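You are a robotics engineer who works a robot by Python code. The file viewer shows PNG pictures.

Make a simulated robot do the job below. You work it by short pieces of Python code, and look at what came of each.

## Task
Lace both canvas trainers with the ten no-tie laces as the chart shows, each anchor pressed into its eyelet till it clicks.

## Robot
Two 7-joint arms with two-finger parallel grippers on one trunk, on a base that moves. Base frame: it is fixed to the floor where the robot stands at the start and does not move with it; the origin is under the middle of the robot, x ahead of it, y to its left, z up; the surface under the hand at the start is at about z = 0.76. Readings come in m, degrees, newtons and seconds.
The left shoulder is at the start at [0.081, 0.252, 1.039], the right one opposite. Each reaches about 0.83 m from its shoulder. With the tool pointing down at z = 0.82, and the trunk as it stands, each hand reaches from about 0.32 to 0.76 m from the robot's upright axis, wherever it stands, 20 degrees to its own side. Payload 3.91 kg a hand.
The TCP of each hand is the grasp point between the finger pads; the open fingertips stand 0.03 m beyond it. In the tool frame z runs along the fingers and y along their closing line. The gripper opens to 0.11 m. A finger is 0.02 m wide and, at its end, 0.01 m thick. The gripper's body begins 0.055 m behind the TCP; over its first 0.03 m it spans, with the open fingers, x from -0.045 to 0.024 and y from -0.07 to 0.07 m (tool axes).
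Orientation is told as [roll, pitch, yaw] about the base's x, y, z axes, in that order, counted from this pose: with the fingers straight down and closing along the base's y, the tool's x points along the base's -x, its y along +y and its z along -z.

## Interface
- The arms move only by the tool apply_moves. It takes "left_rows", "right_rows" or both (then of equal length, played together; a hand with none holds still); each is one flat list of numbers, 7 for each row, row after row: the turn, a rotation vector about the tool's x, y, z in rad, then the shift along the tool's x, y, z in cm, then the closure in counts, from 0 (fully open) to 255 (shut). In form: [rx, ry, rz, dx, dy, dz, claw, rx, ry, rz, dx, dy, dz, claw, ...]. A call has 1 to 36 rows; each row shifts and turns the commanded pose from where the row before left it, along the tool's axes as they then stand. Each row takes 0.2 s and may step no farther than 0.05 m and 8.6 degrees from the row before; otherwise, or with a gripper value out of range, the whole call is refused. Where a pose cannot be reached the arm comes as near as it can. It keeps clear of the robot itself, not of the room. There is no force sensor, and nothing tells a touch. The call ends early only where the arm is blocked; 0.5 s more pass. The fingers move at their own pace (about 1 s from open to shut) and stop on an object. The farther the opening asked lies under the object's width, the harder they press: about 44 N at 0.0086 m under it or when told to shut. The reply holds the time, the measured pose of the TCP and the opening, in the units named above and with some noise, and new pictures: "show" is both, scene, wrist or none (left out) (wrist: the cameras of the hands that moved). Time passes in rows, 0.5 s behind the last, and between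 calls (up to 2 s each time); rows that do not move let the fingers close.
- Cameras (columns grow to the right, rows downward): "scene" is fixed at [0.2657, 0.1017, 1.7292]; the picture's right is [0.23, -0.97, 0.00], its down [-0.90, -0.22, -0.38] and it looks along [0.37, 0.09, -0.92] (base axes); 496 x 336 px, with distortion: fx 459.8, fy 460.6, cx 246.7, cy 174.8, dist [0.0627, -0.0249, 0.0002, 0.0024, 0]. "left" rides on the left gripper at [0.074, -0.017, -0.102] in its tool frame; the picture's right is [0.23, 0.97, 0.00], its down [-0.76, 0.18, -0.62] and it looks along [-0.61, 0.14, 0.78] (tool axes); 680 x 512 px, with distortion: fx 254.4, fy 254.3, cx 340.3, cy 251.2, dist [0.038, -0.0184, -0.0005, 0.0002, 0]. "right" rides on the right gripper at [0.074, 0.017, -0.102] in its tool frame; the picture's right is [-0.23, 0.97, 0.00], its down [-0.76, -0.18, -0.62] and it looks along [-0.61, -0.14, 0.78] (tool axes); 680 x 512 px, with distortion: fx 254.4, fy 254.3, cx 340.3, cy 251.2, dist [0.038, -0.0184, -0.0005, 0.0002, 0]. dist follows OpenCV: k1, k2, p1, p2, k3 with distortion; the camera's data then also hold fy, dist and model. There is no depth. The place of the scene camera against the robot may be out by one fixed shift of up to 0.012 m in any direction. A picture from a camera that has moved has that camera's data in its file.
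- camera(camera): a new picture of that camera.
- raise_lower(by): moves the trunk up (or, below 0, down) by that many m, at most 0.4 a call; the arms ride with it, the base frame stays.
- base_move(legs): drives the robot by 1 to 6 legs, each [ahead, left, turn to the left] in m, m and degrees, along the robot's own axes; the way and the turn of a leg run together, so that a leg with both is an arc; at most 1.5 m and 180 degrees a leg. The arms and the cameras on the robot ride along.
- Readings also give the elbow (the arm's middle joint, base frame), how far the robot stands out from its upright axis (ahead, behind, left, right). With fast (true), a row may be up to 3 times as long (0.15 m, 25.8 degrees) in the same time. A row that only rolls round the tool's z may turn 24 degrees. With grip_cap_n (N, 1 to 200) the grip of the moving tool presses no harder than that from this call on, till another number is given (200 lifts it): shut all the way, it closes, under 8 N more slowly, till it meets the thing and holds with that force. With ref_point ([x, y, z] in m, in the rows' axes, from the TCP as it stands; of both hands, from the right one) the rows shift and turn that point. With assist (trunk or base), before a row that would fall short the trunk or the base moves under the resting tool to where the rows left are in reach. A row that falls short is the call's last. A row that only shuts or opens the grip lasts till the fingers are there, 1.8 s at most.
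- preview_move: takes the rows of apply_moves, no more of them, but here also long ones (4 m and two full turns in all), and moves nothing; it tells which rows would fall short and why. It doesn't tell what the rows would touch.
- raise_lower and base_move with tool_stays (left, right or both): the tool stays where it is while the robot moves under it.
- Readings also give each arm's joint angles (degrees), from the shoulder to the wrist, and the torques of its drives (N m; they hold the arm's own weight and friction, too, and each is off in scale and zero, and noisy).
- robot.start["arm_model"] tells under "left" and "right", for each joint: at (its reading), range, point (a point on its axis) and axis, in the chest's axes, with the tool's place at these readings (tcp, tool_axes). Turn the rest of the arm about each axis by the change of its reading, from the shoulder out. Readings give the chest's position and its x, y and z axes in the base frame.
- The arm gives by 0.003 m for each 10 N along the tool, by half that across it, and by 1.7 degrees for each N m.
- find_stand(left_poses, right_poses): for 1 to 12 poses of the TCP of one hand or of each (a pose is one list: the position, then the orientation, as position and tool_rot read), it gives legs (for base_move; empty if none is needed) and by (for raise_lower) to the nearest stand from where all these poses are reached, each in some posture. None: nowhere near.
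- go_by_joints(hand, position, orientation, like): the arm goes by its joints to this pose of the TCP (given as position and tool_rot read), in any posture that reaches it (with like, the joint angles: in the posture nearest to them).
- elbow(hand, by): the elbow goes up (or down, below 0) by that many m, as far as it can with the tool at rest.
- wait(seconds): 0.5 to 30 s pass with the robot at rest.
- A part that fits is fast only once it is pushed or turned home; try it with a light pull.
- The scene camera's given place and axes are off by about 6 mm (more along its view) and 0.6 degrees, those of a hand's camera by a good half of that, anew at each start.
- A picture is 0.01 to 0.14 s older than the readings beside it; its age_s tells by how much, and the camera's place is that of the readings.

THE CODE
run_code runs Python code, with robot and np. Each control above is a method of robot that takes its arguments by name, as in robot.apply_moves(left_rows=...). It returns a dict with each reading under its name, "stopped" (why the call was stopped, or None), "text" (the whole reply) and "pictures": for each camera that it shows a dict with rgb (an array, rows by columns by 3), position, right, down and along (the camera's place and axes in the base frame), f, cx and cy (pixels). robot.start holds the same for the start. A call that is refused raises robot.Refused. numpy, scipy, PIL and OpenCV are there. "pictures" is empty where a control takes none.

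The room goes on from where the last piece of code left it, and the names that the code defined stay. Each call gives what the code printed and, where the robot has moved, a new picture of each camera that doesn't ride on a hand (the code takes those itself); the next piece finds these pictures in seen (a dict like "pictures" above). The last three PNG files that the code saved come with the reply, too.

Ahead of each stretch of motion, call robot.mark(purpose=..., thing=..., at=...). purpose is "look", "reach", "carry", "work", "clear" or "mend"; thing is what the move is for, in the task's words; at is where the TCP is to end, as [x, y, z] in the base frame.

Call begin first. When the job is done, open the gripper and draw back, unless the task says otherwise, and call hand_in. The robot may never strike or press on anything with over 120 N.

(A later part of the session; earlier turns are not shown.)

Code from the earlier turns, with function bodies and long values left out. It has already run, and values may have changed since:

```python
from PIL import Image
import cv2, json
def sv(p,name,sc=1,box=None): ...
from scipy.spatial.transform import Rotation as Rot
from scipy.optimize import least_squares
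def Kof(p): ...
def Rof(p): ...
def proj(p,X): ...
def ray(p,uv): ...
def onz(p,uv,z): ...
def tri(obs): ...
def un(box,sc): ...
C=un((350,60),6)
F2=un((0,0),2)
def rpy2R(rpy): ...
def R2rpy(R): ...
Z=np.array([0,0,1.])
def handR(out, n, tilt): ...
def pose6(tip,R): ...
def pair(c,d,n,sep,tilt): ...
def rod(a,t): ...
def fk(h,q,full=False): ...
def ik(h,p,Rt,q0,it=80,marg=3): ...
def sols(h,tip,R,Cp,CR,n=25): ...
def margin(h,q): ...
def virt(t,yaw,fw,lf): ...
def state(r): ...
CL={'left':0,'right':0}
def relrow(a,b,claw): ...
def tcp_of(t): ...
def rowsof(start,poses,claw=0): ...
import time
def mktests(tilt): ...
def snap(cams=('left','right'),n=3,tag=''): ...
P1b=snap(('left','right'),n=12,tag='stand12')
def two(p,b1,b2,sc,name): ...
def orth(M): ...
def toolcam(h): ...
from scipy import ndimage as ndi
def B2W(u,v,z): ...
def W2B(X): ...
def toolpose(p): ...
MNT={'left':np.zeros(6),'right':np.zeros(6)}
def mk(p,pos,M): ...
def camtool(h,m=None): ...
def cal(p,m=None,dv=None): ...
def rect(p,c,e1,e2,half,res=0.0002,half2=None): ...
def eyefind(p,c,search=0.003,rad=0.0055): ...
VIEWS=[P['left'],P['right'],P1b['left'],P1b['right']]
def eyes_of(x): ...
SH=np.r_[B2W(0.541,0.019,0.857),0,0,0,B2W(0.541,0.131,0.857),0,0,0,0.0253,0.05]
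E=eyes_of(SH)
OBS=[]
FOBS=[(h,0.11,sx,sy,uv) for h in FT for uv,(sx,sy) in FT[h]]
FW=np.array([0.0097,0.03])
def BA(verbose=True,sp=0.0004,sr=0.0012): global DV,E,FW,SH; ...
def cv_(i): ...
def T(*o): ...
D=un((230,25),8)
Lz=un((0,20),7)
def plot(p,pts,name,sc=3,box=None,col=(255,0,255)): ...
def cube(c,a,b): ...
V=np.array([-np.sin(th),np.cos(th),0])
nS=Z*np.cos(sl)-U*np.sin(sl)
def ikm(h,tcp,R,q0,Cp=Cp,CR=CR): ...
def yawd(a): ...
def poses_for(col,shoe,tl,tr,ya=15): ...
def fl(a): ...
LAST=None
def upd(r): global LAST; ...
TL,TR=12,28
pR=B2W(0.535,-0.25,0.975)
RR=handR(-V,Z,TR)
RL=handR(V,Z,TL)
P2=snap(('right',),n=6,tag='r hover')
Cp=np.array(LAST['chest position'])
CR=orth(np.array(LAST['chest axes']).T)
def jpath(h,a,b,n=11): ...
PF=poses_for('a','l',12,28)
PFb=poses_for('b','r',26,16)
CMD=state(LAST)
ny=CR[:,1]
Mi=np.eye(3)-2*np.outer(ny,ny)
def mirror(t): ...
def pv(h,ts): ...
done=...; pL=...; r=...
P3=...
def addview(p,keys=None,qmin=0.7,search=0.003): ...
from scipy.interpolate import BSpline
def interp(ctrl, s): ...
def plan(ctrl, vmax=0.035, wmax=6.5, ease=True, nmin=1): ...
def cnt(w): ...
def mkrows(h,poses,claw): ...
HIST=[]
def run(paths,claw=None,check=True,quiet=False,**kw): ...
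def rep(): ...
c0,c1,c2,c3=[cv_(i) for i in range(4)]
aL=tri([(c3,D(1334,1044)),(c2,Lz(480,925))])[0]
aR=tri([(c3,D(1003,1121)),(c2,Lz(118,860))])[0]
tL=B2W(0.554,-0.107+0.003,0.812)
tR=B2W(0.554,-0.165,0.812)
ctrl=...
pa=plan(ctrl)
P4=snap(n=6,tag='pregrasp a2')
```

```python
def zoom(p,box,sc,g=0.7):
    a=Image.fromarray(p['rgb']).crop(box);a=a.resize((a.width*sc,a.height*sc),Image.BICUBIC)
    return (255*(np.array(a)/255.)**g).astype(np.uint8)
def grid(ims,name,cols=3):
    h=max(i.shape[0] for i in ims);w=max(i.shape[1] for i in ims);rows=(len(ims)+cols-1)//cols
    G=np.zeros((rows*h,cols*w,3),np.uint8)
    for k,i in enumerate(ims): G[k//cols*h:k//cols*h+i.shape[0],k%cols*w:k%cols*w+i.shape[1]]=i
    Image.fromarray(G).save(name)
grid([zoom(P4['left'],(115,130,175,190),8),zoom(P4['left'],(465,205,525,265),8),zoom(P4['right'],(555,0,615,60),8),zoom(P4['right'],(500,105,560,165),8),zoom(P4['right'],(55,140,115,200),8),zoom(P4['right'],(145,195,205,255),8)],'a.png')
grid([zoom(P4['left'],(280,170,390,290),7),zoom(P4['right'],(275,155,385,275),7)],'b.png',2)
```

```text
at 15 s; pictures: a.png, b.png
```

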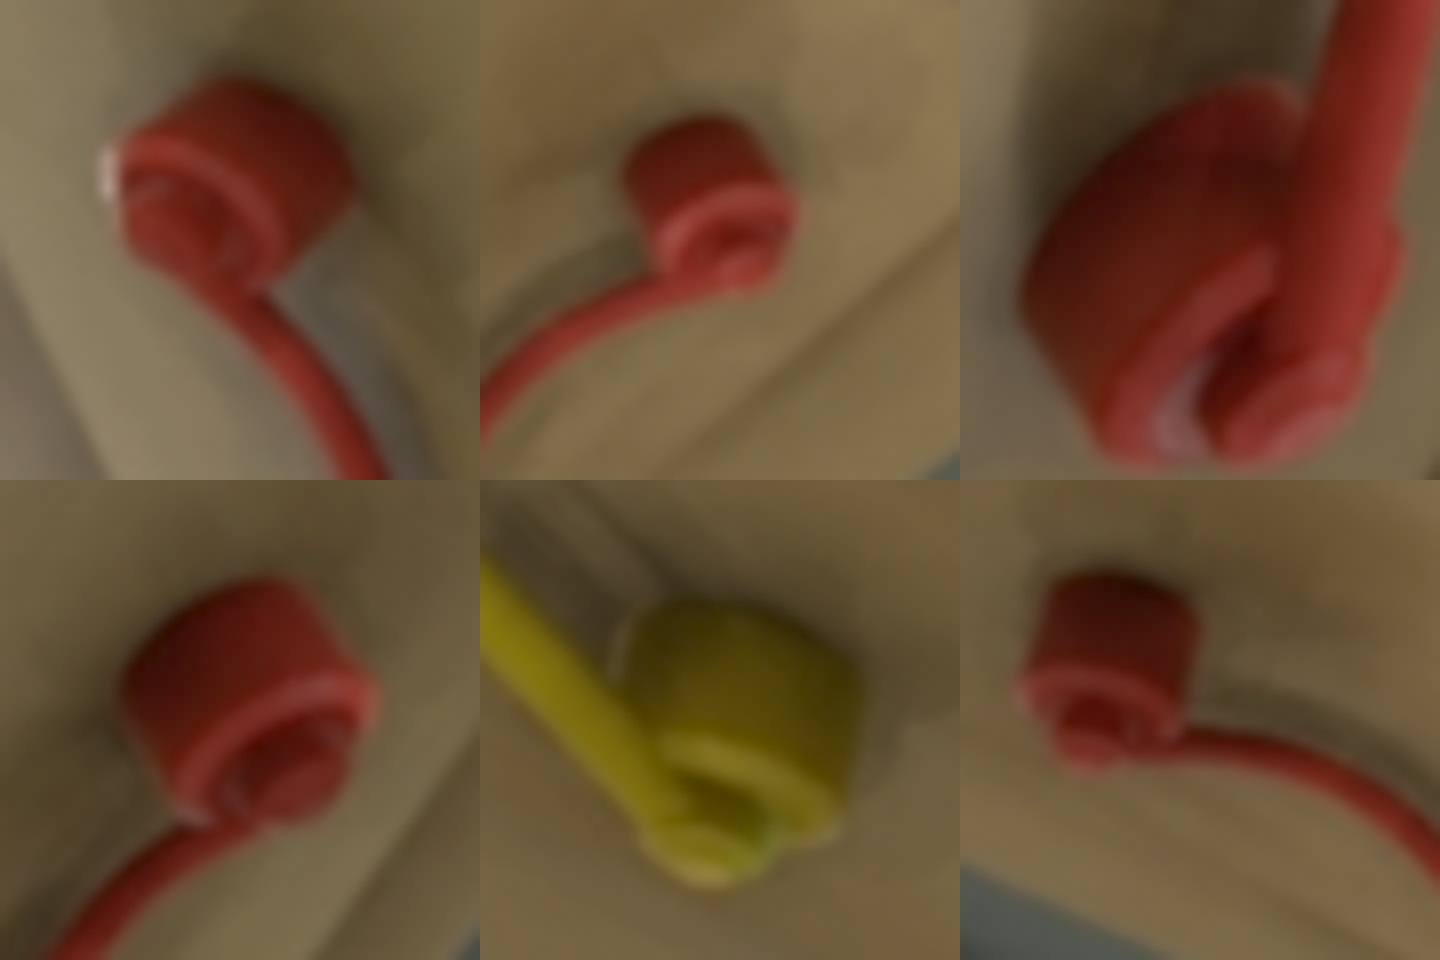

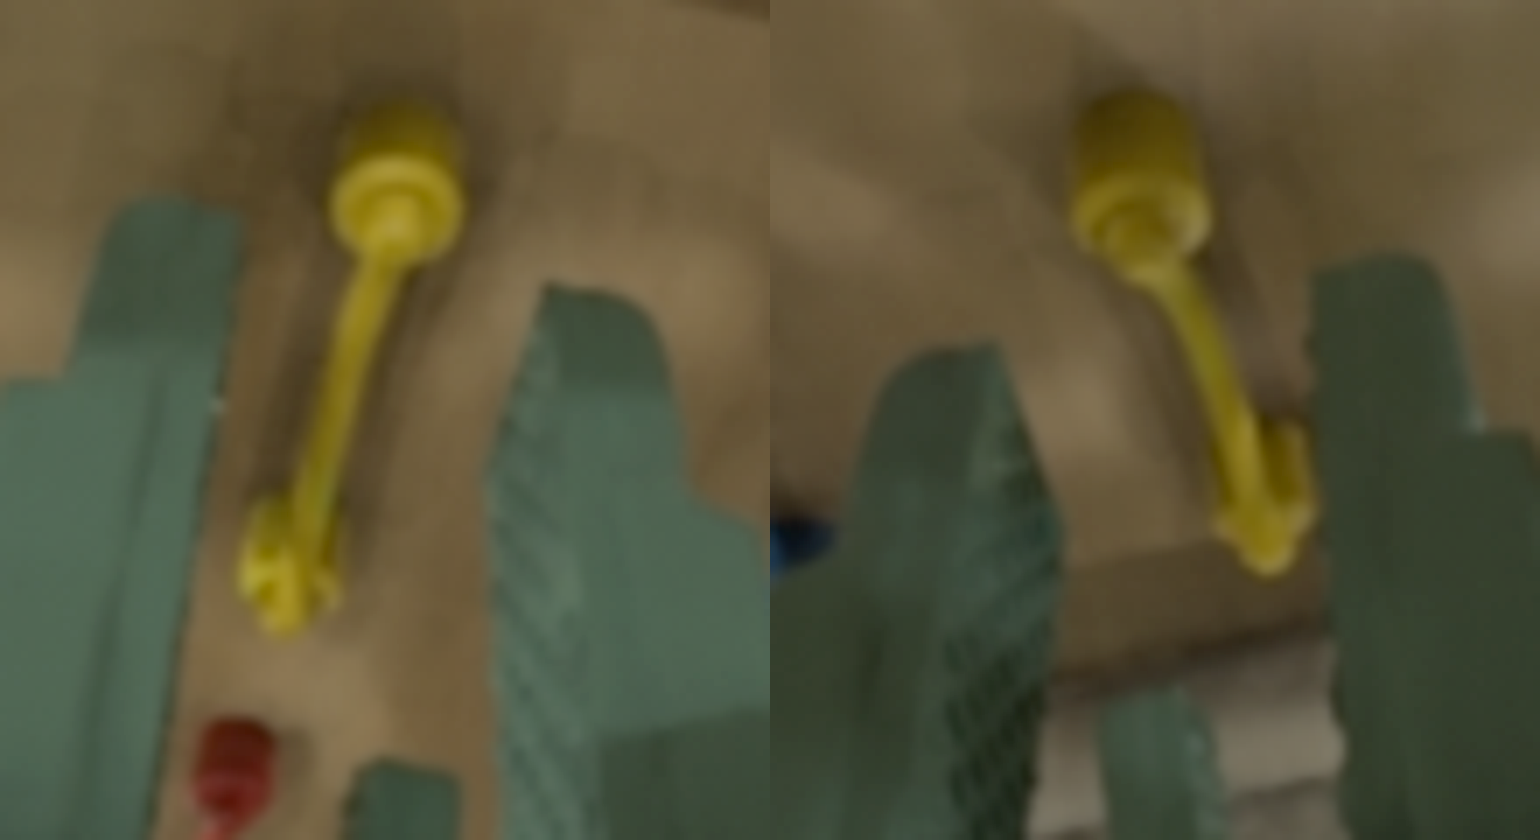

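```python
from scipy.spatial import ConvexHull
COL={'a0':'red','a1':'blue','a2':'yellow','a3':'blue','a4':'red','b0':'red','b1':'blue','b2':'red','b3':'blue','b4':'yellow'}
def soft(rgb,col):
    f=rgb.astype(float)+2;R,G,Bl=f[...,0],f[...,1],f[...,2]
    if col=='red': t=((R-G)/(R+G)-0.15)/0.36
    elif col=='blue': t=((Bl-R)/(Bl+R)+0.12)/0.55
    else: t=((G-Bl)/(G+Bl)-0.33)/0.36
    return np.clip(t,0,1)
def green(rgb):
    f=rgb.astype(float)+2;R,G,Bl=f[...,0],f[...,1],f[...,2]
    return ((G-R)/(G+R)>0.06)&((G-Bl)/(G+Bl)>0.03)
DIM=np.array([0.006,0.010,0.0032,0.004,0.002,0.007]) # R,H,rk,hk,rc,sag
ang=np.linspace(0,2*np.pi,32,endpoint=False)
def ring(c,n,r,z):
    e1=np.cross(n,V);e1/=np.linalg.norm(e1);e2=np.cross(n,e1);return c+n*z+r*(np.outer(np.cos(ang),e1)+np.outer(np.sin(ang),e2))
def sdhull(pts,px):
    eq=ConvexHull(pts).equations;return (px@eq[:,:2].T+eq[:,2]).max(1)
def sdcord(c,pts,rc,px):
    uv=proj(c,pts);M=Rof(c);dep=(pts-c['position'])@M[2];best=np.full(len(px),1e3)
    for i in range(len(pts)-1):
        a,b=uv[i],uv[i+1];t=np.clip((px-a)@(b-a)/((b-a)@(b-a)+1e-9),0,1)
        best=np.minimum(best,np.linalg.norm(px-a-np.outer(t,b-a),axis=1)-rc*c['f']/dep[i]*1.05)
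    return best
def sdanchor(c,X,n,px,dim=None,other=None):
    R,H,rk,hk,rc,sag=DIM if dim is None else dim
    sd=np.minimum(sdhull(proj(c,np.r_[ring(X,n,R,0),ring(X,n,R,H-0.001),ring(X,n,R-0.001,H)]),px),sdhull(proj(c,np.r_[ring(X,n,rk,H),ring(X,n,rk,H+hk)]),px))
    if other is None: return sd
    s=np.linspace(0,0.7,10)[:,None];pts=X+(other-X)*s+n*(H+hk/2)-Z*sag*4*s*(1-s)
    return sd,sdcord(c,pts,rc,px)
AN={}
for k in COL:
    u=0.4395+0.0573*int(k[1]);v={'a':-0.136,'b':-0.240}[k[0]]
    AN[k+'L']=B2W(u,v+0.0285,0.778);AN[k+'R']=B2W(u,v-0.0285,0.778)
def oth(k): return k[:2]+('R' if k[2]=='L' else 'L')
def roi(c,X,n,col,other,grow=4):
    uv=proj(c,X+n*0.006)[0];r=int(0.014*c['f']/((X-c['position'])@c['along'])*1.3+grow)
    if (X-c['position'])@c['along']<0.03 or not(r*0.7<uv[0]<680-r*0.7 and r*0.7<uv[1]<330): return None
    xx,yy=np.meshgrid(np.arange(max(0,int(uv[0])-r),min(680,int(uv[0])+r+1)),np.arange(max(0,int(uv[1])-r),int(uv[1])+r+1))
    px=np.c_[xx.ravel(),yy.ravel()].astype(float);sd=sdanchor(c,X,n,px)
    m=soft(c['rgb'],col)[yy,xx].ravel();g=ndi.binary_dilation(green(c['rgb']),iterations=1)[yy,xx].ravel()
    if col=='blue': g=ndi.binary_dilation(ndi.binary_erosion(green(c['rgb']),iterations=1),iterations=2)[yy,xx].ravel()
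    keep=(sd<grow)&~g
    if g[sd<0].mean()>0.15 or m[sd<0].mean()<0.45: return None
    return px[keep],m[keep]
def sig(sd): return 1/(1+np.exp(np.clip(sd/0.45,-30,30)))
def fit2d(c,k,X=None):
    X=AN[k] if X is None else X;o=AN[oth(k)];col=COL[k[:2]];a=roi(c,X,Z,col,o)
    if a is None: return None
    px,m=a
    def f(d):
        sd,sc=sdanchor(c,X,Z,px-d,None,o);return sig(np.minimum(sd,sc))-m
    s=least_squares(f,[0.,0.],diff_step=None,x_scale=1,method='lm')
    return proj(c,X+Z*0.005)[0]+s.x,np.sqrt((s.fun**2).mean()),s.x
for p in (P2['right'],P3['right'],P4['right']): VIEWS.append(p)
addview(P4['left'],['rR3','rR4'],search=0.002)
def viewcal(i): return cal(VIEWS[i],None,DV[i] if i<len(DV) else None)
for vi in range(len(VIEWS)):
    c=viewcal(vi);s=''
    for k in AN:
        a=fit2d(c,k)
        if a: s+=' %s(%.1f,%.1f|%.2f)'%(k,a[2][0],a[2][1],a[1])
    print(vi,s)
```

```text
view 8 left 1 eyelets
0  a0L(-1.0,0.3|0.08) a0R(-0.6,0.2|0.12) a1R(-0.4,0.8|0.15) a3L(-0.3,1.3|0.19) a4L(0.0,1.4|0.12) a4R(0.6,1.4|0.11) b0L(-2.2,0.4|0.08) b0R(-1.9,0.4|0.12) b1L(-2.0,1.0|0.19) b1R(-1.0,0.7|0.12) b2R(-0.4,1.0|0.08) b4L(-0.5,1.1|0.23)
1  a0L(1.0,0.0|0.11) a0R(1.1,-0.1|0.08) a1L(1.1,0.4|0.10) a1R(1.3,0.2|0.11) a2L(0.5,0.6|0.14) a3L(1.1,0.8|0.14) a4L(0.9,1.0|0.08) b0L(-0.2,0.6|0.11) b0R(0.2,0.3|0.09) b1R(0.4,0.5|0.14) b2R(0.5,0.7|0.08) b3R(0.7,0.8|0.18) b4R(1.0,0.6|0.16)
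2  a0L(-2.0,-0.4|0.08) a1L(-1.8,0.5|0.16) a2L(-0.7,0.6|0.16) a2R(-0.3,1.0|0.14) a3L(-1.0,1.3|0.16) a3R(-0.5,1.5|0.15) a4L(-0.4,1.4|0.08) a4R(-0.1,1.6|0.08) b4L(-1.4,1.3|0.15)
3  a0L(0.8,0.3|0.15) a0R(0.7,0.3|0.15) a1L(0.5,1.0|0.12) a1R(0.8,0.8|0.12) a2L(0.2,1.3|0.22) a2R(1.2,0.8|0.17) a3L(0.6,1.3|0.10) a3R(1.0,1.4|0.12) a4L(0.5,1.5|0.08) a4R(1.2,1.3|0.08) b0L(-0.7,0.5|0.15) b0R(-0.4,0.2|0.16) b1L(-0.7,1.3|0.12) b1R(0.1,0.9|0.12) b2L(-0.2,1.3|0.09) b2R(0.2,1.2|0.10) b3L(-0.4,1.6|0.14) b3R(0.5,1.4|0.14) b4L(-0.1,1.3|0.15) b4R(0.8,1.5|0.16)
4  a0L(-0.3,0.2|0.08) a0R(-0.4,-0.5|0.10) a1L(-0.0,1.0|0.12) a1R(0.1,-0.2|0.12) a2L(0.1,0.3|0.18) a2R(0.7,-1.0|0.14) a3L(0.8,1.3|0.21) a3R(1.1,-0.1|0.10) a4L(1.5,0.4|0.11) a4R(1.8,0.0|0.09) b0L(-0.3,0.4|0.08) b0R(-0.4,-0.2|0.10) b1L(-0.0,1.0|0.12) b1R(-0.1,0.1|0.13) b2L(0.3,0.5|0.07) b2R(0.4,-0.2|0.08) b3L(0.5,0.9|0.17) b3R(0.9,0.6|0.21) b4L(1.0,0.5|0.16) b4R(1.5,-0.3|0.13)
5  a0L(-0.8,2.7|0.07) a0R(-0.9,4.5|0.05) a1L(-1.1,3.0|0.16) a1R(-0.9,5.4|0.13) a2L(-1.3,2.3|0.20) a2R(-0.7,4.5|0.12) a3L(-1.4,3.4|0.11) a3R(-1.4,6.3|0.13) a4L(-1.7,2.9|0.10) a4R(-1.3,4.6|0.09) b0L(-0.8,4.4|0.12) b1L(-1.5,5.0|0.11) b2L(-1.8,4.4|0.09) b3L(-2.4,5.2|0.11) b3R(-2.7,8.4|0.09) b4L(-2.4,4.5|0.14) b4R(-2.2,7.1|0.08)
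6  a0L(-0.9,2.8|0.10) a0R(-0.8,4.5|0.06) a1L(-1.1,2.9|0.16) a1R(-1.0,5.6|0.13) a2L(-1.1,2.7|0.18) a2R(-1.0,5.2|0.14) a3L(-1.5,3.0|0.12) a3R(-1.4,6.2|0.14) a4L(-1.6,3.0|0.10) a4R(-1.3,4.9|0.11) b0L(-1.0,4.3|0.11) b1L(-1.5,5.1|0.14) b2L(-1.9,4.8|0.10) b3L(-2.3,5.5|0.11) b3R(-2.6,8.6|0.08) b4L(-2.9,4.7|0.13) b4R(-2.7,7.4|0.12)
7  a0L(-4.5,5.8|0.10) a0R(-5.7,9.6|0.05) a1L(-3.9,6.7|0.14) a1R(-5.0,9.5|0.09) a2L(-3.1,3.9|0.14) a2R(-3.8,8.1|0.14) a3R(-3.5,9.1|0.17) a4L(-2.8,4.6|0.07) a4R(-2.1,6.9|0.10) b1L(-6.9,14.4|0.11) b2L(-5.3,11.2|0.05) b3L(-4.9,10.9|0.08) b4L(-3.1,8.8|0.10)
8  a0L(-2.3,0.7|0.10) a0R(-1.8,0.9|0.11) a1L(-0.2,2.0|0.14) a1R(-0.2,1.7|0.15) a2L(2.0,1.7|0.17) a2R(1.4,0.7|0.13) a3L(3.9,2.7|0.17) a4L(4.8,2.0|0.07) a4R(4.0,1.8|0.06) b0L(-1.2,1.6|0.10) b0R(-0.9,-3.1|0.36) b1L(-0.0,2.2|0.14) b2L(0.9,1.9|0.12) b2R(1.7,-5.5|0.28) b4L(2.1,1.2|0.14)
at 15 s; pictures: none, as the robot has not moved
```

```python
u1=un((280,170),7);u2=un((275,155),7)
FOBS+= [('left',0.0238,1,-1,u1(243,213)),('left',0.0238,1,1,u1(548,283)),('left',0.0238,-1,1,u1(485,470)),('right',0.0238,1,-1,u2(995-770,342)),('right',0.0238,-1,-1,u2(1065-770,530)),('right',0.0238,1,1,u2(1308-770,272))]
AK=list(AN);AOBS=[]
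def anobs(vis,keys=None,thr=0.2):
    global AOBS
    AOBS=[o for o in AOBS if o[0] not in vis]
    for vi in vis:
        c=viewcal(vi)
        for k in (keys or AK):
            a=fit2d(c,k)
            if a and a[1]<thr: AOBS.append((vi,k,a[0]))
from scipy.sparse import lil_matrix
def BA(verbose=True,sp=0.0004,sr=0.0012):
    global SH,FW,E,DV
    nv=len(VIEWS);na=len(AK);o=29+2*na
    dv0=np.zeros((nv,6));dv0[:len(DV)]=DV
    x0=np.r_[SH,MNT['left'],MNT['right'],FW,AN[AK[0]][2],np.ravel([AN[k][:2] for k in AK]),dv0.ravel()]
    byv={vi:[(k,uv) for v_,k,uv in OBS+AOBS if v_==vi] for vi in range(nv)}
    wt={vi:np.repeat([1/0.2 if k[0] in 'rl' else 1/0.4 for k,_ in byv[vi]],2) for vi in byv}
    for p in VIEWS:
        if 'tp' not in p: p['tp']=toolpose(p)
    def f(x,parts=False):
        L=eyes_of(x[:14]);m={'left':x[14:20],'right':x[20:26]};fw=x[26:28];res=[];ro=[]
        for i,k in enumerate(AK): L[k]=np.array([x[29+2*i],x[30+2*i],x[28]+0.005])
        for vi in range(nv):
            dv=x[o+6*vi:o+6+6*vi]
            if byv[vi]:
                p=cal(VIEWS[vi],m[VIEWS[vi]['cam']],dv)
                e=(proj(p,[L[k] for k,_ in byv[vi]])-np.array([uv for _,uv in byv[vi]])).ravel();ro.append(e);res.append(e*wt[vi])
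            res+= [dv[:3]/sp,dv[3:]/sr]
        rf=[];tc={h:mk(P1b[h],*camtool(h,m[h])) for h in m}
        for h,w,sx,sy,uv in FOBS: rf.append(proj(tc[h],[sx*fw[0],sy*w/2,fw[1]])[0]-uv)
        for h in m: res+=[m[h][:3]/0.003,m[h][3:]/0.008]
        res+=[[(fw[0]-0.0098)/0.0005,(fw[1]-0.03)/0.001]]
        if parts: return ro,rf
        return np.concatenate([np.concatenate(rf)/0.5]+res)
    s=least_squares(f,x0,loss='soft_l1',f_scale=2,x_scale=1e-3,max_nfev=12);x=s.x
    SH=x[:14];MNT['left']=x[14:20];MNT['right']=x[20:26];FW=x[26:28];E=eyes_of(SH);DV=x[o:].reshape(-1,6)
    for i,k in enumerate(AK): AN[k]=np.array([x[29+2*i],x[30+2*i],x[28]])
    if verbose:
        sd=np.sqrt(np.diag(np.linalg.inv(s.jac.T@s.jac)))
        ro,rf=f(x,True);print('rms',[round(float(np.sqrt((a**2).mean())),2) for a in ro]);print('finger',np.round(np.array(rf).ravel(),1))
        for k in (0,1): print('shoe',W2B(SH[6*k:6*k+3]),np.degrees(W2B(SH[6*k+3:6*k+6])),'sd',sd[6*k:6*k+3]*1e3)
        print('pitch,width',SH[12:],'FW',FW,'rack z',x[28],sd[28])
        for h in MNT: print(h,MNT[h][:3]*1e3,np.degrees(MNT[h][3:]))
        print('dv',np.round(W2B(DV[-8:,:3])*1e3,2).tolist())
def fitdim(vis):
    global DIM
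    items=[]
    for vi,k,uv in AOBS:
        if vi in vis:
            c=viewcal(vi);a=roi(c,AN[k],Z,COL[k[:2]],AN[oth(k)])
            if a and COL[k[:2]]=='red': items.append((c,k,a,uv-proj(c,AN[k]+0.005*Z)[0]))
    def f(x):
        out=[]
        for i,(c,k,(px,m),d) in enumerate(items):
            sd,sc=sdanchor(c,AN[k],Z,px-d-x[6+2*i:8+2*i],x[:6]*1e-3,AN[oth(k)]);out.append(sig(np.minimum(sd,sc))-m)
        return np.concatenate(out)
    s=least_squares(f,np.r_[DIM*1e3,np.zeros(2*len(items))],max_nfev=10);DIM=s.x[:6]*1e-3;print('DIM',DIM*1e3,len(items))
t0=time.time()
anobs(range(len(VIEWS)));BA(False);anobs([7,8]);fitdim([7,8]);anobs(range(len(VIEWS)));BA()
for k in AK: print(k,W2B(AN[k]))
print(time.time()-t0)
```

```text
DIM [ 5.6775 10.7082  2.9489  3.4267  2.2561  7.4207] 12
rms [0.24, 0.17, 0.19, 0.24, 0.35, 0.34, 0.34, 0.34, 0.52]
finger [ 1.3 -0.9  0.7 -0.  -0.  -0.4  0.1 -0.2 -0.3  0.8 -0.2  1.1 -2.1  0.7 -1.6  0.5  1.5  0.3 -0.6 -0.9 -0.1 -0.8  0.6  0.3  0.5  1.1 -2.3  1.1]
shoe [0.5381 0.0201 0.8546] [0.0863 0.2259 0.0262] sd [0.2941 0.2577 0.7225]
shoe [0.5384 0.1483 0.8545] [ 0.0173  0.106  -0.0055] sd [0.3971 0.3359 0.7804]
pitch,width [0.0252 0.05  ] FW [0.0095 0.0298] rack z 0.7800894917062909 0.0007145806363924236
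left [2.0918 3.3631 3.9076] [ 0.0537  0.2835 -0.2213]
right [-3.2193  4.5471  4.806 ] [-0.      0.1035  0.3442]
dv [[0.32, -0.63, 0.06], [-0.69, -0.61, 0.43], [0.32, -1.14, -0.32], [0.21, -0.16, 0.75], [-1.01, -0.56, -0.89], [-1.04, -0.57, -0.92], [-1.97, -1.41, -0.32], [-0.62, -0.29, -0.3]]
a0L [ 0.4391 -0.1072  0.7801]
a0R [ 0.4392 -0.1637  0.7801]
a1L [ 0.4968 -0.1074  0.7801]
a1R [ 0.4969 -0.1636  0.7801]
a2L [ 0.5543 -0.1074  0.7801]
a2R [ 0.5544 -0.1637  0.7801]
a3L [ 0.612  -0.1074  0.7801]
a3R [ 0.612  -0.1638  0.7801]
a4L [ 0.6695 -0.1072  0.7801]
a4R [ 0.6694 -0.1638  0.7801]
b0L [ 0.4391 -0.2114  0.7801]
b0R [ 0.4392 -0.2684  0.7801]
b1L [ 0.4968 -0.2112  0.7801]
b1R [ 0.4968 -0.2683  0.7801]
b2L [ 0.5544 -0.2114  0.7801]
b2R [ 0.5543 -0.2683  0.7801]
b3L [ 0.6121 -0.2113  0.7801]
b3R [ 0.6121 -0.2679  0.7801]
b4L [ 0.6693 -0.2115  0.7801]
b4R [ 0.6694 -0.268   0.7801]
46.67183828353882
at 15 s; pictures: none, as the robot has not moved
```

```python
BA(sp=0.001,sr=0.003)
def overlay(c,box,sc,pts=(),lines=(),g=0.7):
    im=zoom(c,box,sc,g).copy()
    def q(X): return ((proj(c,X)-np.array(box[:2])+.5)*sc-.5)
    for Ln in lines: cv2.polylines(im,[np.round(q(np.array(Ln))*16).astype(np.int32)],False,(255,0,255),1,cv2.LINE_AA,4)
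    for X in pts: cv2.circle(im,tuple(np.round(q(X)[0]).astype(int)),2,(0,255,255),-1)
    return im
def fingerlines(c,w):
    cc,M=camtool(c['cam']);R=Rof(c).T@M;t=c['position']-R@cc
    return [[t+R@np.array([sx*FW[0],sy*w/2,z]) for sx,z in ((1,0.01),(1,FW[1]),(-1,FW[1]),(-1,0.01))] for sy in (-1,1)]
def anlines(X,n): 
    return [np.r_[a,a[:1]] for a in (ring(X,n,DIM[0],0),ring(X,n,DIM[0],DIM[1]-0.001))]
cl,cr=viewcal(8),viewcal(7)
grid([overlay(cl,(280,170,390,290),7,lines=fingerlines(cl,0.0238)+anlines(AN['a2L'],Z)+fingerlines(cr,0.0238)),overlay(cr,(275,155,385,275),7,lines=fingerlines(cr,0.0238)+anlines(AN['a2R'],Z)+fingerlines(cl,0.0238))],'b.png',2)
for i in (7,8): 
    t,R=VIEWS[i]['tp'];print(VIEWS[i]['cam'],W2B(t+0.03*R[:,2]),W2B(DV[i,:3])*1e3,np.degrees(W2B(DV[i,3:])))
print(np.round(np.degrees(W2B(DV[:,3:])),2))
```

```text
rms [0.13, 0.13, 0.13, 0.17, 0.23, 0.18, 0.17, 0.26, 0.24]
finger [ 0.5 -0.5 -0.2  0.2 -0.2  0.2 -0.   0.1 -0.3  0.1 -0.1  0.3 -0.3 -0.1 -0.1 -0.3  1.1  0.8 -0.9 -0.3 -0.3 -0.5  1.3 -0.4  1.   0.3 -1.3  0.4]
shoe [0.5388 0.021  0.857 ] [0.0693 0.0796 0.1833] sd [0.4571 0.4692 1.1537]
shoe [0.5387 0.1489 0.8571] [ 0.0146 -0.1312  0.1505] sd [0.5798 0.6295 1.1888]
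pitch,width [0.0251 0.0499] FW [0.0094 0.0274] rack z 0.782496106142484 0.0011480013499026343
left [2.4873 2.9316 2.5233] [-0.1435  0.0555 -0.3595]
right [-3.1062  3.745   3.4886] [ 0.0094 -0.2507  0.2109]
dv [[0.71, 1.5, -0.33], [-1.22, -0.97, 0.88], [-0.2, 0.33, -0.42], [0.47, 0.55, 0.78], [0.01, -0.54, -0.62], [-0.02, -0.5, -0.7], [-0.98, -0.8, 0.6], [0.64, 0.2, 0.35]]
right [ 0.5551 -0.1645  0.8115] [-0.9759 -0.7984  0.6034] [ 0.0194 -0.0062  0.0184]
left [ 0.5539 -0.103   0.8115] [0.6372 0.2023 0.353 ] [-0.0452  0.      0.0366]
[[ 0.04  0.05  0.05]
 [ 0.05 -0.01 -0.03]
 [-0.09 -0.    0.05]
 [ 0.02 -0.01 -0.07]
 [-0.01 -0.03  0.03]
 [-0.01  0.04 -0.02]
 [-0.01  0.04 -0.04]
 [ 0.02 -0.01  0.02]
 [-0.05  0.    0.04]]
at 15 s; pictures: b.png
```

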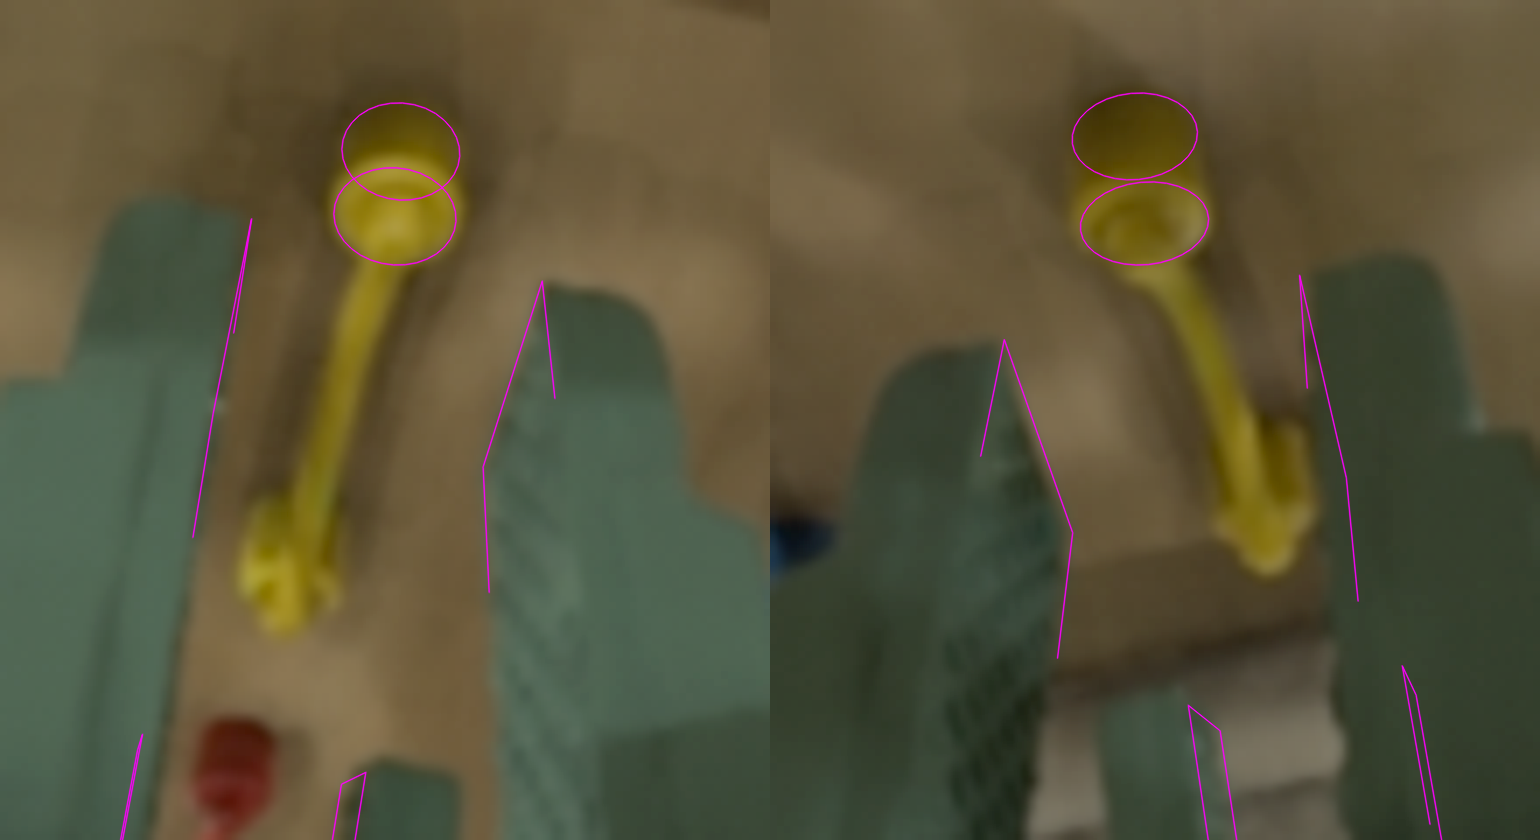

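```python
FOBS0=list(FOBS)
FOBS=[(h,w+0.0011,sx,sy,uv) for h,w,sx,sy,uv in FOBS0]
BA(sp=0.0008,sr=0.001)
cl,cr=viewcal(8),viewcal(7)
grid([overlay(cl,(280,170,390,290),7,lines=fingerlines(cl,0.0249)+anlines(AN['a2L'],Z)+fingerlines(cr,0.0249)),overlay(cr,(275,155,385,275),7,lines=fingerlines(cr,0.0249)+anlines(AN['a2R'],Z)+fingerlines(cl,0.0249))],'b.png',2)
for i in (7,8): 
    t,R=VIEWS[i]['tp'];print(VIEWS[i]['cam'],W2B(t+0.03*R[:,2]),W2B(DV[i,:3])*1e3,np.degrees(W2B(DV[i,3:])))
for k in ('a2L','a2R'): print(k,W2B(AN[k]))
print([ (vi,k,np.round(proj(viewcal(vi),AN[k]+0.005*Z)[0]-uv,1).tolist()) for vi,k,uv in AOBS if vi>=7])
```

```text
rms [0.14, 0.13, 0.13, 0.17, 0.23, 0.18, 0.17, 0.27, 0.24]
finger [ 0.4 -0.6 -0.3  0.1 -0.4  0.2 -0.2  0.1 -0.2  0.1 -0.1  0.4 -0.3 -0.1 -0.1 -0.4  0.3  0.6 -0.3 -0.2  0.2 -0.4  0.6 -0.3  0.4  0.5 -0.5  0.2]
shoe [0.5385 0.0214 0.8568] [0.1015 0.0782 0.2079] sd [0.3759 0.3646 0.8979]
shoe [0.5384 0.1495 0.8569] [ 0.0503 -0.138   0.1653] sd [0.4909 0.4897 0.9376]
pitch,width [0.0252 0.05  ] FW [0.0095 0.0284] rack z 0.7819657517666099 0.0008892435235845649
left [3.259  2.7566 2.1941] [-0.1555  0.0629 -0.4111]
right [-2.4017  3.8924  3.2086] [-0.0187 -0.2471  0.2309]
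dv [[0.49, 0.9, -0.15], [-1.06, -0.38, 1.0], [0.11, 0.09, -0.32], [0.29, 0.2, 0.76], [-0.02, -0.31, -0.47], [-0.04, -0.28, -0.55], [-0.96, -0.35, 0.42], [0.51, -0.31, 0.03]]
right [ 0.5551 -0.1645  0.8115] [-0.9598 -0.3506  0.4249] [ 0.005  -0.0203  0.0277]
left [ 0.5539 -0.103   0.8115] [ 0.5091 -0.3079  0.028 ] [-0.016  -0.0051  0.0066]
a2L [ 0.5558 -0.1062  0.782 ]
a2R [ 0.5559 -0.1624  0.782 ]
[(7, 'a0L', [0.0, -0.0]), (7, 'a0R', [-0.2, 0.3]), (7, 'a1L', [-0.1, -0.6]), (7, 'a1R', [-0.0, 0.2]), (7, 'a2L', [0.3, 0.4]), (7, 'a2R', [0.5, 0.6]), (7, 'a4L', [0.0, -0.2]), (7, 'a4R', [0.2, 0.2]), (7, 'b0L', [0.0, -0.1]), (7, 'b1L', [-0.2, -0.5]), (7, 'b2L', [-0.0, -0.1]), (7, 'b3L', [-0.0, -0.1]), (7, 'b4L', [-0.1, 0.1]), (8, 'a0L', [-0.1, 0.3]), (8, 'a0R', [-0.0, 0.1]), (8, 'a1L', [0.3, -0.2]), (8, 'a1R', [0.3, -0.7]), (8, 'a2L', [-0.3, 0.4]), (8, 'a2R', [0.1, 0.2]), (8, 'a3L', [-0.1, -0.2]), (8, 'a4L', [-0.1, 0.1]), (8, 'a4R', [-0.1, -0.2]), (8, 'b0L', [0.1, 0.2]), (8, 'b1L', [0.0, -0.4]), (8, 'b2L', [0.0, -0.0]), (8, 'b4L', [-0.0, 0.5])]
at 15 s; pictures: b.png
```

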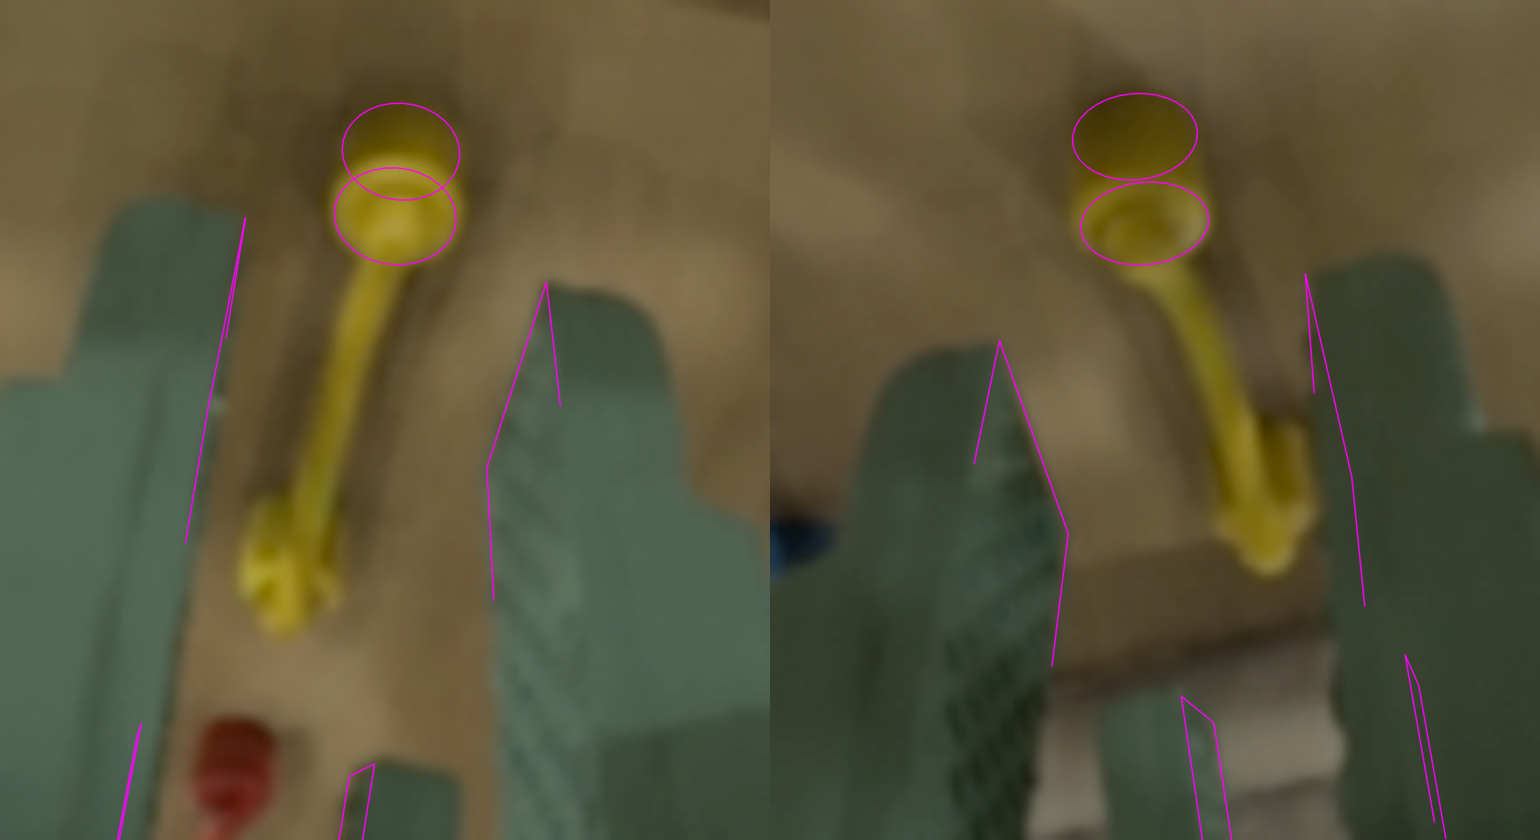

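```python
for h,uu,off,pts in (('left',u1,0,[(243,213),(160,200),(118,210),(98,270),(72,372),(0,385),(548,283),(620,297),(660,335),(688,470),(700,500),(765,535)]),('right',u2,770,[(1308,272),(1400,254),(1437,275),(1460,340),(1478,430),(1530,438),(995,342),(930,348),(885,380),(850,510),(830,555),(772,585)])):
    tc=mk(P1b[h],*camtool(h))
    for x,y in pts:
        o,d=ray(tc,uu(x-off,y));X=o+d*(FW[0]-o[0])/d[0];print(h,(x,y),'thick %.1f  from tip %.1f'%(abs(X[1])*1e3-12.45,(FW[1]-X[2])*1e3))
```

```text
left (243, 213) thick 0.2  from tip -0.6
left (160, 200) thick 6.8  from tip 0.2
left (118, 210) thick 9.7  from tip 3.3
left (98, 270) thick 9.9  from tip 12.8
left (72, 372) thick 9.7  from tip 26.7
left (0, 385) thick 13.9  from tip 29.8
left (548, 283) thick 0.2  from tip 0.2
left (620, 297) thick 6.3  from tip -0.1
left (660, 335) thick 9.2  from tip 4.8
left (688, 470) thick 9.3  from tip 23.6
left (700, 500) thick 9.7  from tip 27.1
left (765, 535) thick 14.1  from tip 29.8
right (1308, 272) thick 0.3  from tip -0.1
right (1400, 254) thick 7.5  from tip 0.3
right (1437, 275) thick 9.9  from tip 5.0
right (1460, 340) thick 10.6  from tip 15.4
right (1478, 430) thick 10.5  from tip 27.5
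right (1530, 438) thick 13.6  from tip 29.7
right (995, 342) thick 0.3  from tip 0.2
right (930, 348) thick 6.0  from tip -1.3
right (885, 380) thick 9.2  from tip 2.6
right (850, 510) thick 8.9  from tip 21.3
right (830, 555) thick 9.4  from tip 26.7
right (772, 585) thick 13.1  from tip 29.1
at 15 s; pictures: none, as the robot has not moved
```

```python
def grip_pose(X,n,out,tilt,xo,clear):
    R=handR(out,n,tilt);o=out-n*(out@n);o/=np.linalg.norm(o)
    return (X+o*xo+n*clear-R@np.array([FW[0],0,FW[1]]),R)
def xo_of(tilt): return float(np.interp(tilt,[12,28],[0.0075,0.0038]))
def grips(k,tl,tr,clear=0.0022):
    return {'left':grip_pose(AN[k+'L'],Z,V,tl,xo_of(tl),clear),'right':grip_pose(AN[k+'R'],Z,-V,tr,xo_of(tr),clear)}
_snap=snap
def snap(cams=('left','right'),n=4,tag='',free=True):
    out=_snap(cams,n,tag);S=state(LAST)
    for h,p in out.items():
        if h=='scene':continue
        t,R=toolpose(p);p['raw']=(t,R);p['cmd']=CMD[h];p['read']=S[h];p['w']=LAST[h+'_width']
        wc=0.5 if free else 0.0
        tt=wc*CMD[h][0]+(1-wc)*(t+S[h][0])/2;p['tp']=(tt,orth(wc*CMD[h][1]+(1-wc)*(R+S[h][1])/2))
    return out
G=grips('a2',TL,TR)
pa=plan({h:[G[h]] for h in G},vmax=0.012)
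robot.mark(purpose='reach',thing='yellow lace anchors',at=fl(G['right'][0]))
run(pa)
P5=snap(tag='at a2')
def resect(p,ak=None,ek=None,sp=0.001,sr=0.0015,quiet=False,ez=None):
    # refine this view's tool pose from rack anchors and eyelets; returns calibrated camera and tool pose
    dv=np.zeros(6)
    for it in range(2):
        c=cal(p,None,dv);ob=[]
        for k in (ak or []):
            a=fit2d(c,k)
            if a and a[1]<0.2: ob.append((k,AN[k]+0.005*Z,a[0],0.35))
        for k in (ek or []):
            uv=proj(c,E[k])[0];d=c['position']-E[k]
            if not(12<uv[0]<668 and 12<uv[1]<300) or (d@nS)/np.linalg.norm(d)<0.25 or -d@c['along']<0.03: continue
            if occluded(c,E[k]): continue
            w,q=eyefind(c,E[k],0.003 if it==0 else 0.0012)
            if w is not None and q>0.6: ob.append((k,E[k],w,0.2))
        if not ob: break
        def f(x): return np.r_[((proj(cal(p,None,x),[o[1] for o in ob])-[o[2] for o in ob])/np.array([o[3] for o in ob])[:,None]).ravel(),x[:3]/sp,x[3:]/sr]
        s=least_squares(f,dv,loss='soft_l1',f_scale=2,x_scale=1e-3);dv=s.x
    t,R=p['tp'];tp=(t+dv[:3],Rot.from_rotvec(dv[3:]).as_matrix()@R);c=cal(p,None,dv);c['true']=tp;c['ob']=ob
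    if not quiet and ob: print(p['cam'],'n',len(ob),'rms',round(float(np.sqrt(((proj(c,[o[1] for o in ob])-[o[2] for o in ob])**2).mean())),2),'true-cmd mm',np.round(W2B(tp[0]+FW[1]*tp[1][:,2]-p['cmd'][0]-FW[1]*p['cmd'][1][:,2])*1e3,2),'deg',np.round(np.degrees(W2B(Rot.from_matrix(tp[1]@p['cmd'][1].T).as_rotvec())),2))
    return c
def occluded(c,X):
    uv=proj(c,ring(X,nS,0.0045,0)[::4]).round().astype(int)
    if (uv<0).any() or (uv[:,0]>679).any() or (uv[:,1]>511).any(): return True
    f=c['rgb'][uv[:,1],uv[:,0]].astype(float)+3
    return ((f.max(1)-f.min(1))/f.max(1)>0.33).sum()>0 or green(c['rgb'][uv[:,1],uv[:,0]][None]).sum()>1
oth_=[k for k in AK if k[:2]!='a2']
cl=resect(P5['left'],oth_);cr=resect(P5['right'],oth_)
BL=(290,160,390,260);BR=(285,155,385,255)
grid([overlay(cl,BL,7,lines=fingerlines(cl,0.0249)+anlines(AN['a2L'],Z)),overlay(cr,BR,7,lines=fingerlines(cr,0.0249)+anlines(AN['a2R'],Z))],'b.png',2)
sv(P5['left'],'l.png',2,(0,0,680,340))
```

```text
left t 15.7 tip [ 0.555  -0.1089  0.7857] err mm [-0.8 -0.5  1.1] deg [-0.1  0.1 -0. ] w 0.0236 q [114, 13, -85, 97, 82, -82, -7]
right t 15.7 tip [ 0.5552 -0.1564  0.7876] err mm [-0.8  0.7  0.4] deg [-0.1  0.  -0.1] w 0.0235 q [97, 43, -67, 113, 86, -76, -27]
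left n 7 rms 0.26 true-cmd mm [ 0.02  1.12 -0.23] deg [-0.03  0.09  0.06]
right n 11 rms 0.35 true-cmd mm [ 0.88  0.75 -0.32] deg [-0.07 -0.06 -0.02]
at 16 s; pictures: scene, b.png, l.png
```

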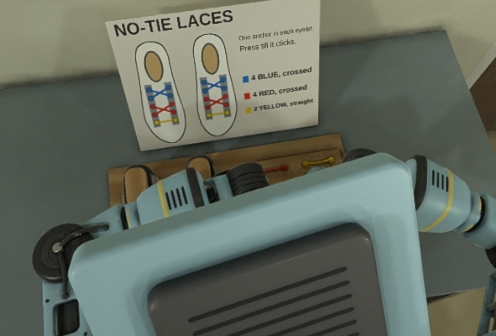

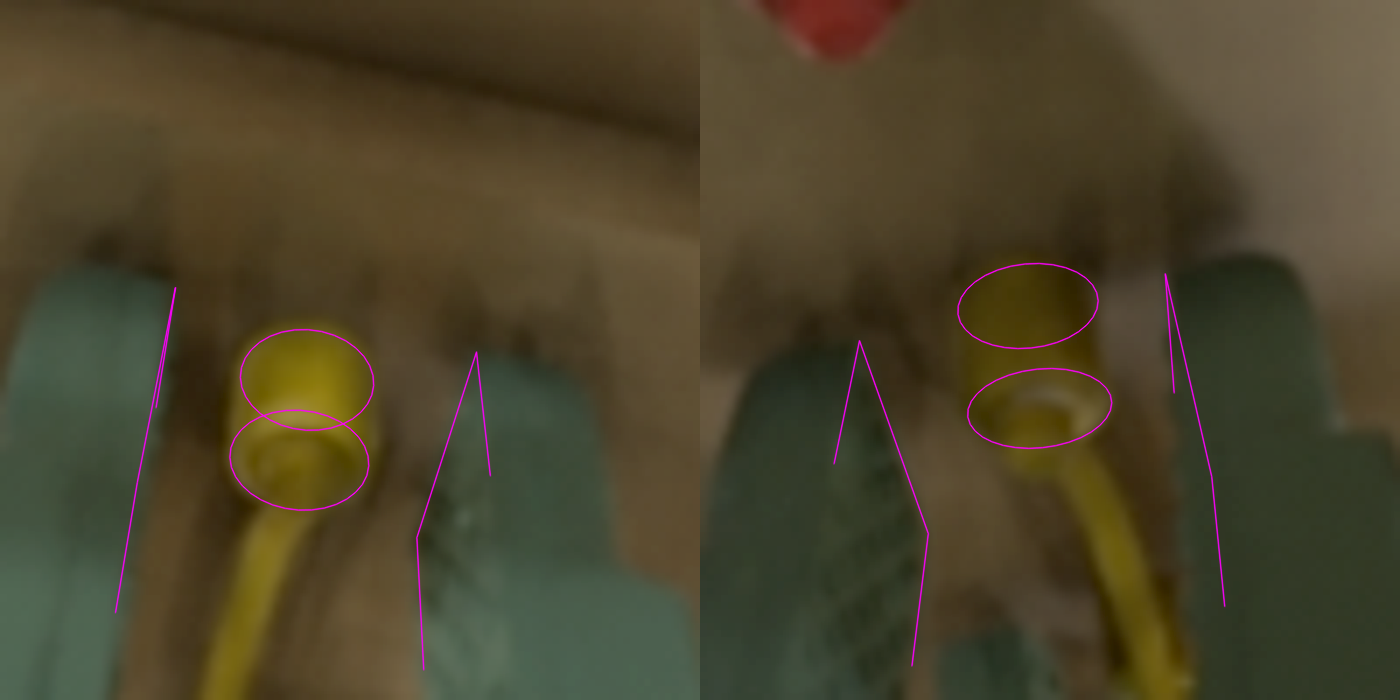

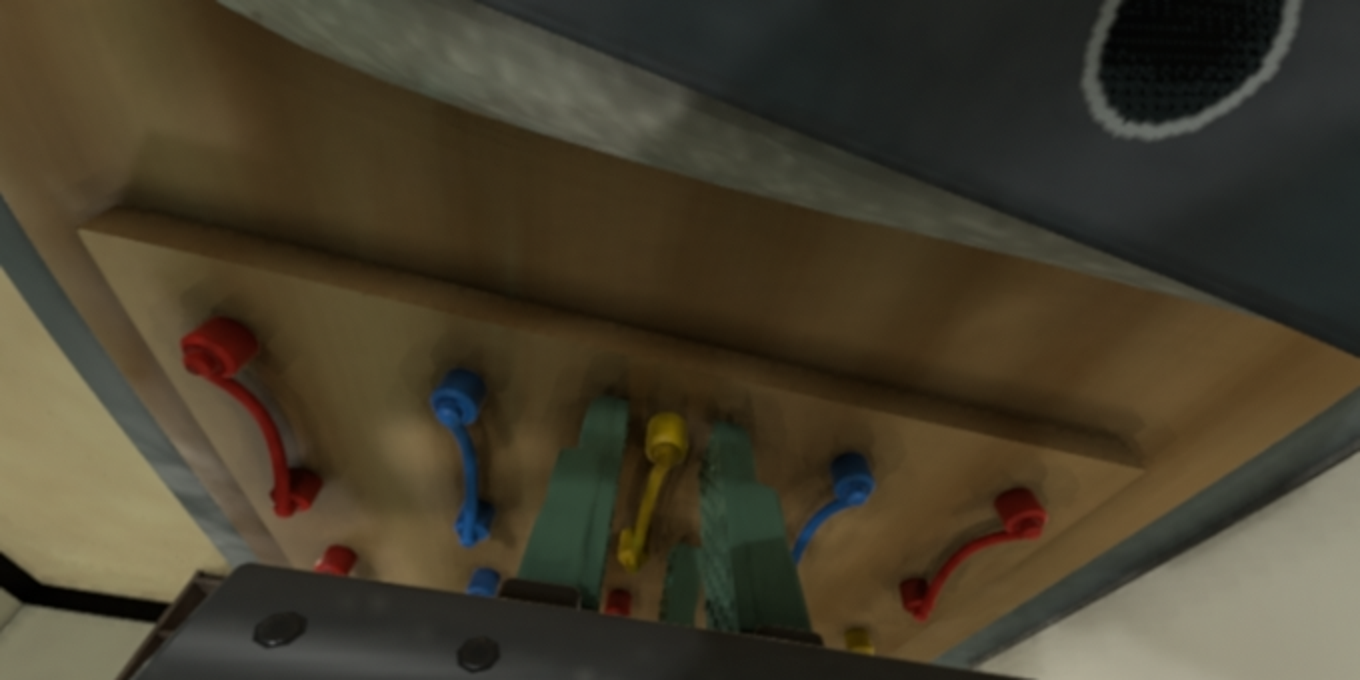

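```python
HH=('left','right')
def hold(n=1,hs=HH): return {h:[CMD[h]]*n for h in hs}
robot.mark(purpose='reach',thing='yellow lace anchors',at=fl(CMD['right'][0]))
run(hold(1),{h:cnt(0.006) for h in HH})
P6=snap(tag='gripped a2')
cl6=resect(P6['left'],oth_);cr6=resect(P6['right'],oth_)
up={h:[(CMD[h][0]+Z*0.028,CMD[h][1])] for h in HH}
pa=plan(up,vmax=0.01)
robot.mark(purpose='carry',thing='yellow lace',at=fl(up['right'][0][0]))
run(pa)
P7=snap(tag='lifted a2')
cl7=resect(P7['left'],oth_);cr7=resect(P7['right'],oth_)
grid([zoom(P6['left'],BL,7),zoom(P6['right'],BR,7),zoom(P7['left'],BL,7),zoom(P7['right'],BR,7)],'b.png',2)
sv(P7['left'],'l.png',2,(0,0,680,340));sv(P7['right'],'r.png',2,(0,0,680,340))
```

```text
left t 16.5 tip [ 0.555  -0.1089  0.7858] err mm [-0.8 -0.5  1.2] deg [-0.1  0.1 -0. ] w 0.0107 q [114, 13, -85, 97, 82, -82, -7]
right t 16.5 tip [ 0.5548 -0.1564  0.7876] err mm [-1.1  0.7  0.4] deg [-0.1  0.1 -0.1] w 0.0104 q [97, 43, -67, 113, 86, -76, -27]
left n 8 rms 0.41 true-cmd mm [ 0.12  1.15 -0.09] deg [-0.02  0.09  0.06]
right n 11 rms 0.38 true-cmd mm [ 0.52  0.86 -0.28] deg [-0.06 -0.02 -0.  ]
left t 17.8 tip [ 0.5559 -0.1087  0.812 ] err mm [ 0.1 -0.3 -0.6] deg [-0.1  0.1 -0. ] w 0.0106 q [116, 13, -82, 97, 84, -85, -6]
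right t 17.8 tip [ 0.5569 -0.1575  0.8158] err mm [ 0.9 -0.4  0.6] deg [-0.1  0.  -0.1] w 0.0104 q [100, 43, -65, 114, 89, -78, -25]
left n 11 rms 0.22 true-cmd mm [ 0.64  0.62 -0.42] deg [-0.05  0.02  0.08]
right n 12 rms 0.35 true-cmd mm [ 0.7   0.31 -0.29] deg [-0.05 -0.03 -0.04]
at 18 s; pictures: scene, b.png, l.png, r.png
```

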